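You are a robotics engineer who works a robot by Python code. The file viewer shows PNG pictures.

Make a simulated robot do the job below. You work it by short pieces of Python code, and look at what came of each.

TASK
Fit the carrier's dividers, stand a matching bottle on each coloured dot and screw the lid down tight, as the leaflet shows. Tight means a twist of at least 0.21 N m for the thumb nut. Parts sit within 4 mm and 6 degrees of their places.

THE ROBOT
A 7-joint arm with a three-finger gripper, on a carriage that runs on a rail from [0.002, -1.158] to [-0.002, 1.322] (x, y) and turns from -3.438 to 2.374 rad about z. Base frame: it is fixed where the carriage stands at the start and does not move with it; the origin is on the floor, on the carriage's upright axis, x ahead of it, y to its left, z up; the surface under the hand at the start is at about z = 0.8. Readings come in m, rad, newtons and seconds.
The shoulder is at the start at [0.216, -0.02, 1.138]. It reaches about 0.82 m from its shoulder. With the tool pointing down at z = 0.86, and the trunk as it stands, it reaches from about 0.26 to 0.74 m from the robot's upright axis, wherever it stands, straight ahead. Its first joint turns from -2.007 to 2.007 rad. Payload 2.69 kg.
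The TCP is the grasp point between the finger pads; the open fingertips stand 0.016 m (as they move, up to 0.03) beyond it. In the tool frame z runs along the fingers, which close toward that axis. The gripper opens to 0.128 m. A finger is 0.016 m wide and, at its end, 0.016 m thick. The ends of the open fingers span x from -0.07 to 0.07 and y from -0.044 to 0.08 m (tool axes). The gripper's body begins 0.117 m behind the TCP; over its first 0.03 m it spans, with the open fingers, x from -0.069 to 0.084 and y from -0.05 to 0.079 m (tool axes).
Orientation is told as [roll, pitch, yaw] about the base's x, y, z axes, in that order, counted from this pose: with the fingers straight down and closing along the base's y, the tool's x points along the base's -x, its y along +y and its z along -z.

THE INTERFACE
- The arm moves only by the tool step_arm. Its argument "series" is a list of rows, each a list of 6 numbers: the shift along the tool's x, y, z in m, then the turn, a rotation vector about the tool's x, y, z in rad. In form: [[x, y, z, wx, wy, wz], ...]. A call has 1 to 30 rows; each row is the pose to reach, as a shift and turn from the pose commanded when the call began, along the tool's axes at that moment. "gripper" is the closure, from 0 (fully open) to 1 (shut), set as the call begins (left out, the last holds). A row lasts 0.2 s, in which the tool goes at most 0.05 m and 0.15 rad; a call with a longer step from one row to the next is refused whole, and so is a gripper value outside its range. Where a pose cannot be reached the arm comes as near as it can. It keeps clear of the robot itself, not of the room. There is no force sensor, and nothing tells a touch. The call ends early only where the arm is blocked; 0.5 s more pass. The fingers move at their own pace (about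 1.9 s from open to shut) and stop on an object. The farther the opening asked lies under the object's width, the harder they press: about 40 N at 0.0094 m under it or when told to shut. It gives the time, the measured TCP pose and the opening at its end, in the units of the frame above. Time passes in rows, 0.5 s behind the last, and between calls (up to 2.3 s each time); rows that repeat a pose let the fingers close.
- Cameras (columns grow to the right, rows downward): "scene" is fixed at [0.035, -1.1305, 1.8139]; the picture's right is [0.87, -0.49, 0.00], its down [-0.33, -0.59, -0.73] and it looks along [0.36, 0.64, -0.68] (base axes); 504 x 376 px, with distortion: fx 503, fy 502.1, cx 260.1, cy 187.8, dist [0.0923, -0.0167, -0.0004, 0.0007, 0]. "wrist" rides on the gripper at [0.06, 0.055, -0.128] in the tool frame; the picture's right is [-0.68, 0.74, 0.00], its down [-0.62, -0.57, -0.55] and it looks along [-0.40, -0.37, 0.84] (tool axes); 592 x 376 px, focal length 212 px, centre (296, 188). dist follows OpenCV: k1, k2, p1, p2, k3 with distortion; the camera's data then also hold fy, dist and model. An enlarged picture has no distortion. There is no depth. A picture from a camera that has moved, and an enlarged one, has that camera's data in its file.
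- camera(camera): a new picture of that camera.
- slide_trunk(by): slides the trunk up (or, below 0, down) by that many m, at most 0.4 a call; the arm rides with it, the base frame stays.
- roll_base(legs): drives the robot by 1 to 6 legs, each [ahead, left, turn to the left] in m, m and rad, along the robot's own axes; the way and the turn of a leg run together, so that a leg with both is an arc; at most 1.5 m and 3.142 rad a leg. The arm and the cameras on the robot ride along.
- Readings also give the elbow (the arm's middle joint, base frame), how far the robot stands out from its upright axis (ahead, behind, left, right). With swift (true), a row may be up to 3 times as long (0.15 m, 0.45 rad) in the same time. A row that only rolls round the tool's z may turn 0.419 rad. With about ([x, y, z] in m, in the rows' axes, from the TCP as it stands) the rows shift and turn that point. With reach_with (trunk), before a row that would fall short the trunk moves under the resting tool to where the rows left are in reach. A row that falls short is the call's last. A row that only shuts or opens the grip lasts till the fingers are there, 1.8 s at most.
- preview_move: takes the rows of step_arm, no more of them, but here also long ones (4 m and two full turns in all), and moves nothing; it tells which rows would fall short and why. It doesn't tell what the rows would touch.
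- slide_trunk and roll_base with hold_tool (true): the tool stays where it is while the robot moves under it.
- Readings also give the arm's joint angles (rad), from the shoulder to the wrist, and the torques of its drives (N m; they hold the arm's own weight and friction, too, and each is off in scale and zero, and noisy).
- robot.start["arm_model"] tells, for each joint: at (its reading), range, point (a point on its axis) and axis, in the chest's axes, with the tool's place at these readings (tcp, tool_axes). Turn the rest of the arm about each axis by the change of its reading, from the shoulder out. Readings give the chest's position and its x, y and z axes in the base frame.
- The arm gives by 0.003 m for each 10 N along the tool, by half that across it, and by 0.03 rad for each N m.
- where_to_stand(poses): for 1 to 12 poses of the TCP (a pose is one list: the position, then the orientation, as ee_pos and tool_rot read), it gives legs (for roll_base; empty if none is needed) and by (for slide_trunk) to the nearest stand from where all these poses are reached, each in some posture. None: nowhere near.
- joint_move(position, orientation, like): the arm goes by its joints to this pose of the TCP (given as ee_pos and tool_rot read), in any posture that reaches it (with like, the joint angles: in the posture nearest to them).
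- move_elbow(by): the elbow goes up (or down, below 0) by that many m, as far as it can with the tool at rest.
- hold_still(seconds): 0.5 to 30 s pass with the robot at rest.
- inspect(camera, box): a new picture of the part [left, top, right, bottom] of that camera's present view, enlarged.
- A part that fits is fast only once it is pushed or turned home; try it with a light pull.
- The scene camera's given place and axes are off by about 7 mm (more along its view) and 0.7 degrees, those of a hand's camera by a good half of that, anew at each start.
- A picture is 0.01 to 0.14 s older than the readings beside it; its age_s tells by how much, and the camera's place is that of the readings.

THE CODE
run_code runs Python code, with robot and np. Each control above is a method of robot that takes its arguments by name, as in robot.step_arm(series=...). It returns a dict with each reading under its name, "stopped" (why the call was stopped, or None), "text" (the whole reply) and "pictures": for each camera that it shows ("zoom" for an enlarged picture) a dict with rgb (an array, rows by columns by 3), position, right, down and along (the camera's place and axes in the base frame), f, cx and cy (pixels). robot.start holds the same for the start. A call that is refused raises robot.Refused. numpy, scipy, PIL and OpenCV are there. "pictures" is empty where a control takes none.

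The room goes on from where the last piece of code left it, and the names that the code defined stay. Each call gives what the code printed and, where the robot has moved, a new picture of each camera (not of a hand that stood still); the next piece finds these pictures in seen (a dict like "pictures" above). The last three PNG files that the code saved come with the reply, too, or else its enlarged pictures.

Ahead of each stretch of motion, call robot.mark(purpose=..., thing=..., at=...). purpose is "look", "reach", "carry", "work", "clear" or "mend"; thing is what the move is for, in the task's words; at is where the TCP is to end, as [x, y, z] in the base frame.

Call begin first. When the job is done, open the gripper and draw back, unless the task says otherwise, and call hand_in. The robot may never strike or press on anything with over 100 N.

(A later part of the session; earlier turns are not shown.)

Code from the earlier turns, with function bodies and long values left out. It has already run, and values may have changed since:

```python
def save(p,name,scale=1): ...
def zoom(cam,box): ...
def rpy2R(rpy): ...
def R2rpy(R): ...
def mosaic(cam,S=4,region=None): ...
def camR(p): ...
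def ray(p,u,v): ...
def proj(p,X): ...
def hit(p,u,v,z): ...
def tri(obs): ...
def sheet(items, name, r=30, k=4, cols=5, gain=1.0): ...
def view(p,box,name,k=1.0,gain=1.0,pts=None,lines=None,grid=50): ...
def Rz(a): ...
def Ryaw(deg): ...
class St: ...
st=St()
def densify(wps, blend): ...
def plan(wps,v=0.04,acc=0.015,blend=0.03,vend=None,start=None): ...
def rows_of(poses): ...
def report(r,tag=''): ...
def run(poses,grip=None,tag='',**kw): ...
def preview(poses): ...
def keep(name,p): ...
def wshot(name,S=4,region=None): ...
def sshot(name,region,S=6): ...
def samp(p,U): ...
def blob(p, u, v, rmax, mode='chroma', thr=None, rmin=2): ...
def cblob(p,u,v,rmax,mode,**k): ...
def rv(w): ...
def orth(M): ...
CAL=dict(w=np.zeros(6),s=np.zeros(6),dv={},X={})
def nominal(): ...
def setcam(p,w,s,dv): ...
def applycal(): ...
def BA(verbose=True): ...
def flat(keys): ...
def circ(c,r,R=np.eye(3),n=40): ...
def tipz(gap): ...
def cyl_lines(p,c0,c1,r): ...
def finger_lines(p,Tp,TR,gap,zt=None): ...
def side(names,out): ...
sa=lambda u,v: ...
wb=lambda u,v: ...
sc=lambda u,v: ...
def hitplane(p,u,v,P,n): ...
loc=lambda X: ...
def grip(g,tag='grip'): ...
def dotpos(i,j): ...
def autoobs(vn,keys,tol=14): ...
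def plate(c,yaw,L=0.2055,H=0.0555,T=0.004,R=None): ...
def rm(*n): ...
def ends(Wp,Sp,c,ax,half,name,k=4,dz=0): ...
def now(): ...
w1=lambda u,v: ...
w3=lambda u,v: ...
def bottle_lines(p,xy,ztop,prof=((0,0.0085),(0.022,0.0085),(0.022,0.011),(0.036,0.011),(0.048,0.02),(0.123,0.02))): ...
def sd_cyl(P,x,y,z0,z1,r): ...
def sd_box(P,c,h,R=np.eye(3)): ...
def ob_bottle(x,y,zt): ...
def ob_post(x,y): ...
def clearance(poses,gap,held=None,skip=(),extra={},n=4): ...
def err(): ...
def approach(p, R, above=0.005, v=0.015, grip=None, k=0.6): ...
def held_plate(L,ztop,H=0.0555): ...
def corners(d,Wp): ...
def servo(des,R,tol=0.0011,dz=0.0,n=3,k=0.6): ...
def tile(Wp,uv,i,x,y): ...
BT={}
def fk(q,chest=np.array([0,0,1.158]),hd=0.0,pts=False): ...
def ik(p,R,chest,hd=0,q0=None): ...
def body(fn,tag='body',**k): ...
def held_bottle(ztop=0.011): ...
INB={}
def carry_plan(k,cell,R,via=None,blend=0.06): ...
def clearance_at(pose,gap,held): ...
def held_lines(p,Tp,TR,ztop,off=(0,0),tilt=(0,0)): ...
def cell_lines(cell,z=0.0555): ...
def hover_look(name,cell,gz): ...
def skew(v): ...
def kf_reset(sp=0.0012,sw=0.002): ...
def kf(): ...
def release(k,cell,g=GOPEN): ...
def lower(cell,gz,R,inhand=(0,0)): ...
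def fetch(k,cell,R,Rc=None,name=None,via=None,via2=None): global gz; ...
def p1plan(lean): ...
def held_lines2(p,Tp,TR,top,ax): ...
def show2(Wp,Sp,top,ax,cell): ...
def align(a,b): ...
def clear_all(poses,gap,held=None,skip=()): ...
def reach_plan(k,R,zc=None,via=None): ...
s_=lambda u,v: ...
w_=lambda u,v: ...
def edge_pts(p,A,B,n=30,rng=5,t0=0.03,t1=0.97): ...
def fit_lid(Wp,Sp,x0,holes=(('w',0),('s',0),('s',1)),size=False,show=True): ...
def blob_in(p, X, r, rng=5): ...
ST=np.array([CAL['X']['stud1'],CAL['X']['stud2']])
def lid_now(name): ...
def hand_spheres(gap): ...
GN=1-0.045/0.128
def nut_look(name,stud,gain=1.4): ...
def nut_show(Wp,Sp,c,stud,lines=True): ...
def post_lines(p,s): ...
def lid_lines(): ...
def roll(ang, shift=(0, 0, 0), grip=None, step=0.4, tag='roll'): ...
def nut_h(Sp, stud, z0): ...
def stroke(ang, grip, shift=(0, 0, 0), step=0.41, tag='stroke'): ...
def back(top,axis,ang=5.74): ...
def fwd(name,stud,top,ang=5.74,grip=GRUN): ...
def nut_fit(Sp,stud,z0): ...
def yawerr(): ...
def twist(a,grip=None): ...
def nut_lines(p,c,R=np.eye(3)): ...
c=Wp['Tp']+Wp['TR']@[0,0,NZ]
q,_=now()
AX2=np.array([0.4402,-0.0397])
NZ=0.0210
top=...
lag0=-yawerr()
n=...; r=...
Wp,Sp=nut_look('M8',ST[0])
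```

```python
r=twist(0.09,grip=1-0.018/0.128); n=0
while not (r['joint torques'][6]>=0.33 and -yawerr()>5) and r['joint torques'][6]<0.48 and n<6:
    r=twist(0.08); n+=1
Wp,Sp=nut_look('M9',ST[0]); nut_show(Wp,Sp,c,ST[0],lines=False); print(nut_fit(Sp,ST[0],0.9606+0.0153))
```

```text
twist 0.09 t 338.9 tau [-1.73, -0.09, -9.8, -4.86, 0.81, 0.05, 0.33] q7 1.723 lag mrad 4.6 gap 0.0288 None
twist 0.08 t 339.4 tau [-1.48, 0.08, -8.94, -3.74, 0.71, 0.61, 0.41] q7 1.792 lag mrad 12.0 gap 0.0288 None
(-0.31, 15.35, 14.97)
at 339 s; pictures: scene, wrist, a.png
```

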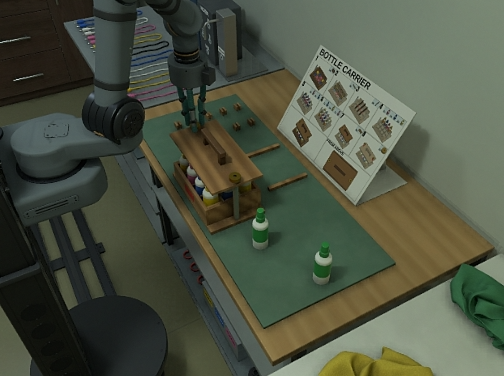

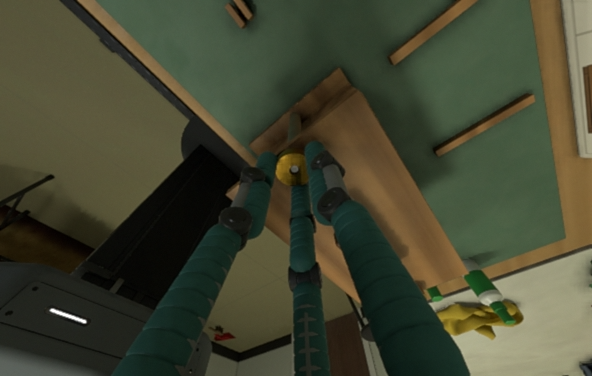

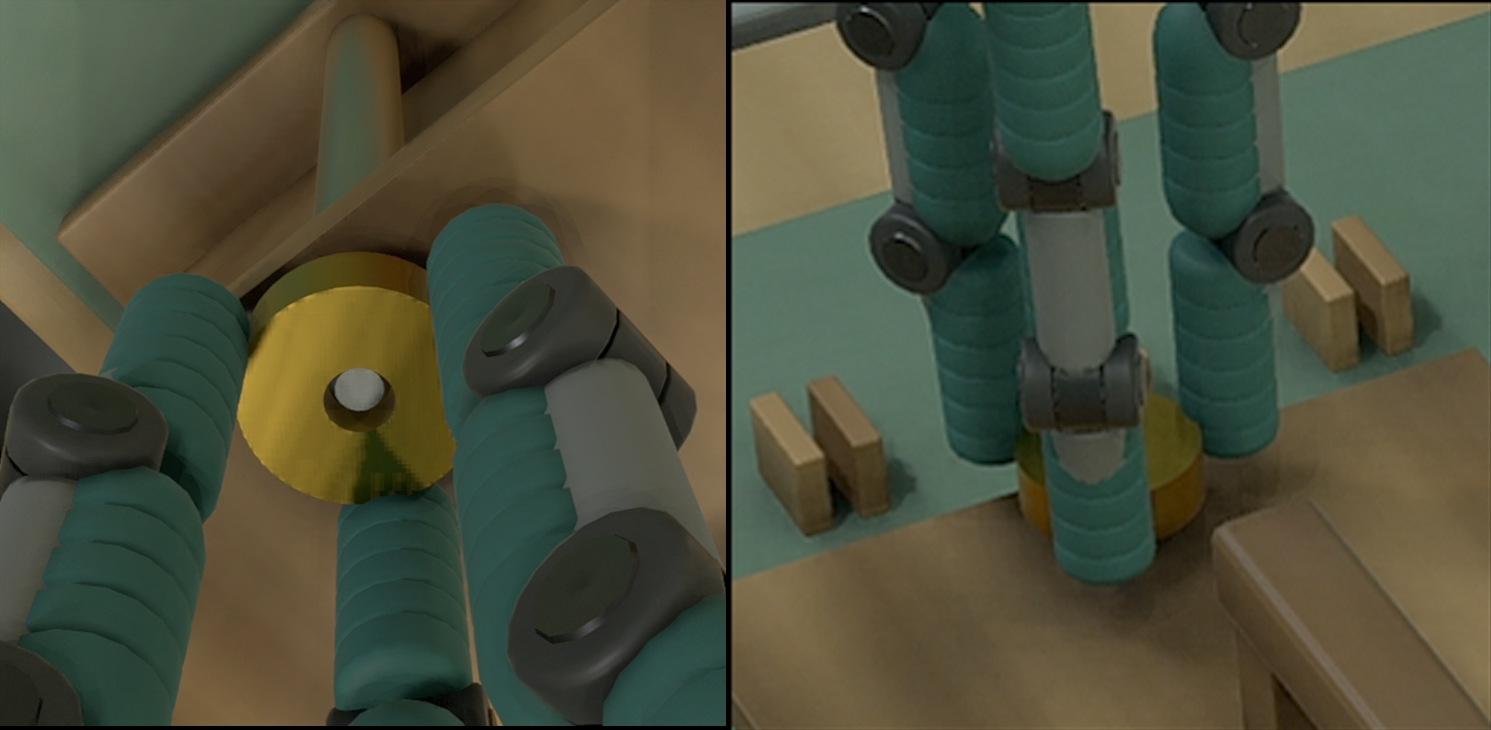

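```python
robot.mark(purpose='clear',thing='second thumb nut',at=[0.47,0.03,1.13])
r=run([(st.p.copy(),st.R.copy())],grip=GN,tag='open')
P=plan([([st.p[0],st.p[1],1.07],st.R),([0.47,0.04,1.13],st.R)],v=0.04,acc=0.012,blend=0.03)
c=clearance(P,0.07); print(c,preview(P))
r=run(P,grip=0.3)
Sf=sshot('END',(140,95,370,300)); We=wshot('ENDw',3); applycal()
pts=[BT['G1'],BT['G2'],CAL['X']['lfD'],CAL['X']['lfA'],CAL['X']['baseA']]+[INB[k] for k in('in00','in01','in02','in03')]
view(Sf,(0,0,1380,1230),'a.png',1,gain=1.3,grid=0,pts=pts[:5])
view(We,(0,0,1776,1128),'b.png',0.75,gain=1.2,grid=0)
print(nut_fit(Sf,ST[0],0.9759),nut_fit(Sf,ST[1],0.9759))
```

```text
open t 340.2 stop None ee [ 0.4388 -0.0385  0.998 ] err mm [-1.   1.3  0.2] rot mrad [-4.1  0.8  3.3] gap 0.0447 
   q [0.316, -0.806, 0.176, 2.271, -0.216, 0.81, 1.805] tau [-0.61, 0.16, -8.78, -4.52, 0.06, 0.03, -0.02]
[('lid', 11.2, 0), ('handle', 15.0, 0), ('in10', 25.9, 0), ('in00', 30.8, 0), ('post1', 31.2, 0)] every row is in reach
 t 342.1 stop None ee [0.4716 0.0399 1.1319] err mm [ 1.6 -0.1  1.9] rot mrad [-1.9 -1.1  0.3] gap 0.0896 
   q [0.117, -0.702, 0.131, 1.702, -0.463, 1.559, 1.651] tau [-0.5, -0.06, -10.0, -5.37, 0.06, 0.06, -0.02]
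(-0.17, 15.42, 14.94) (-0.3, 15.34, 14.95)
at 342 s; pictures: scene, wrist, a.png, b.png
```

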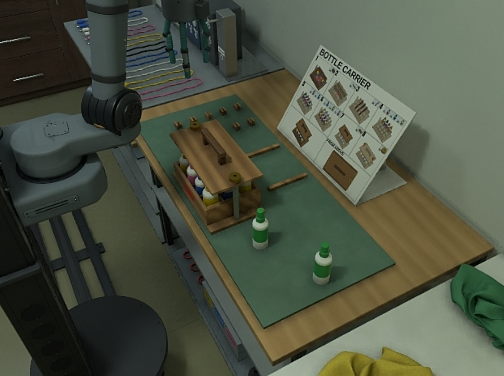

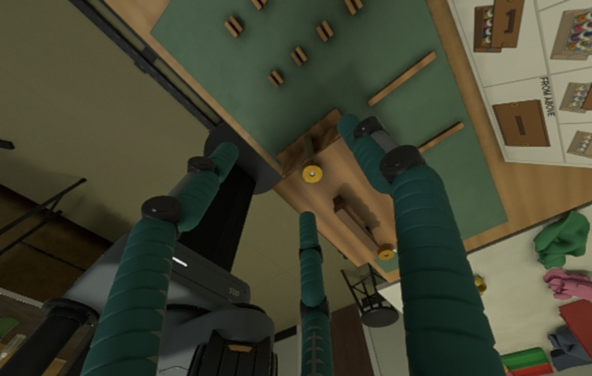

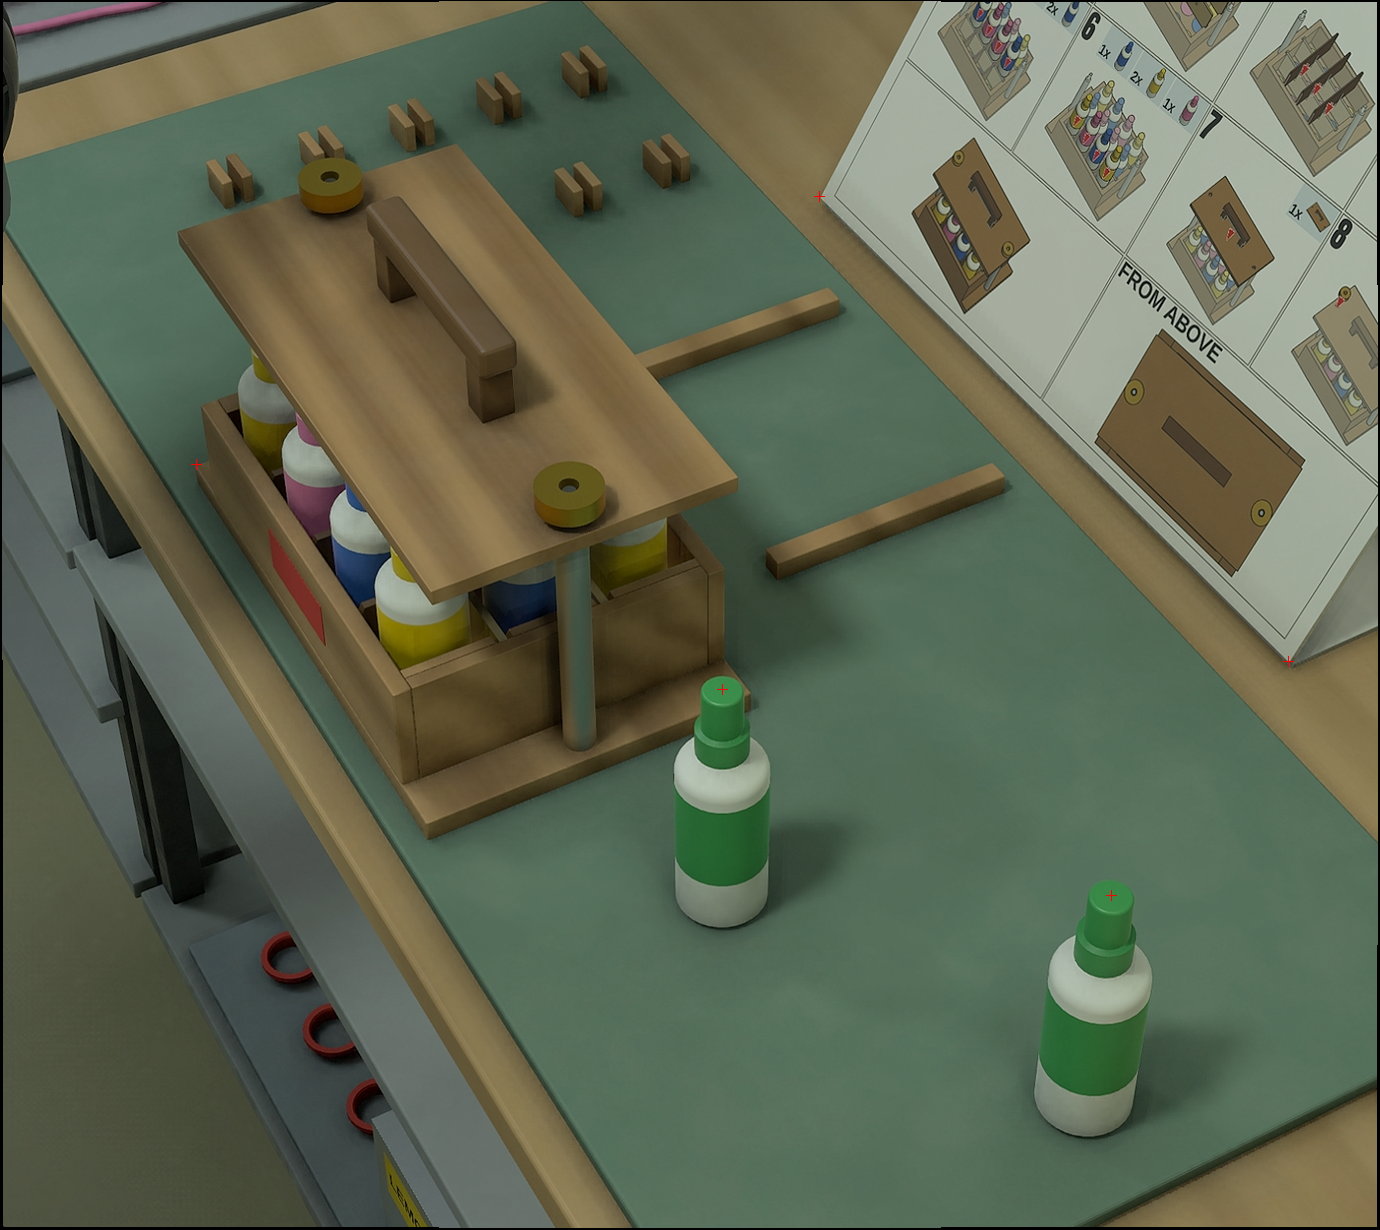

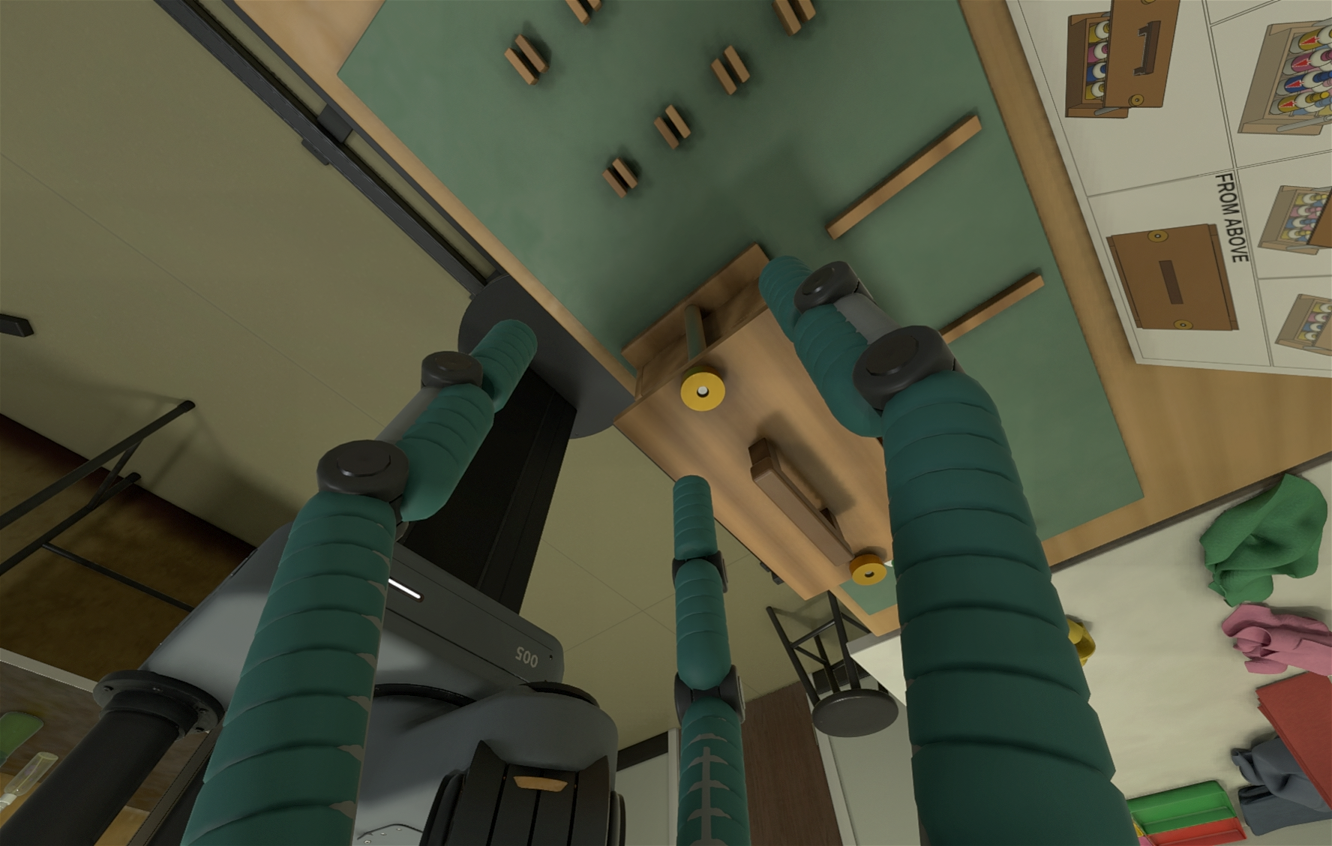

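Request:
hand_in()

```text
Handed in.
```

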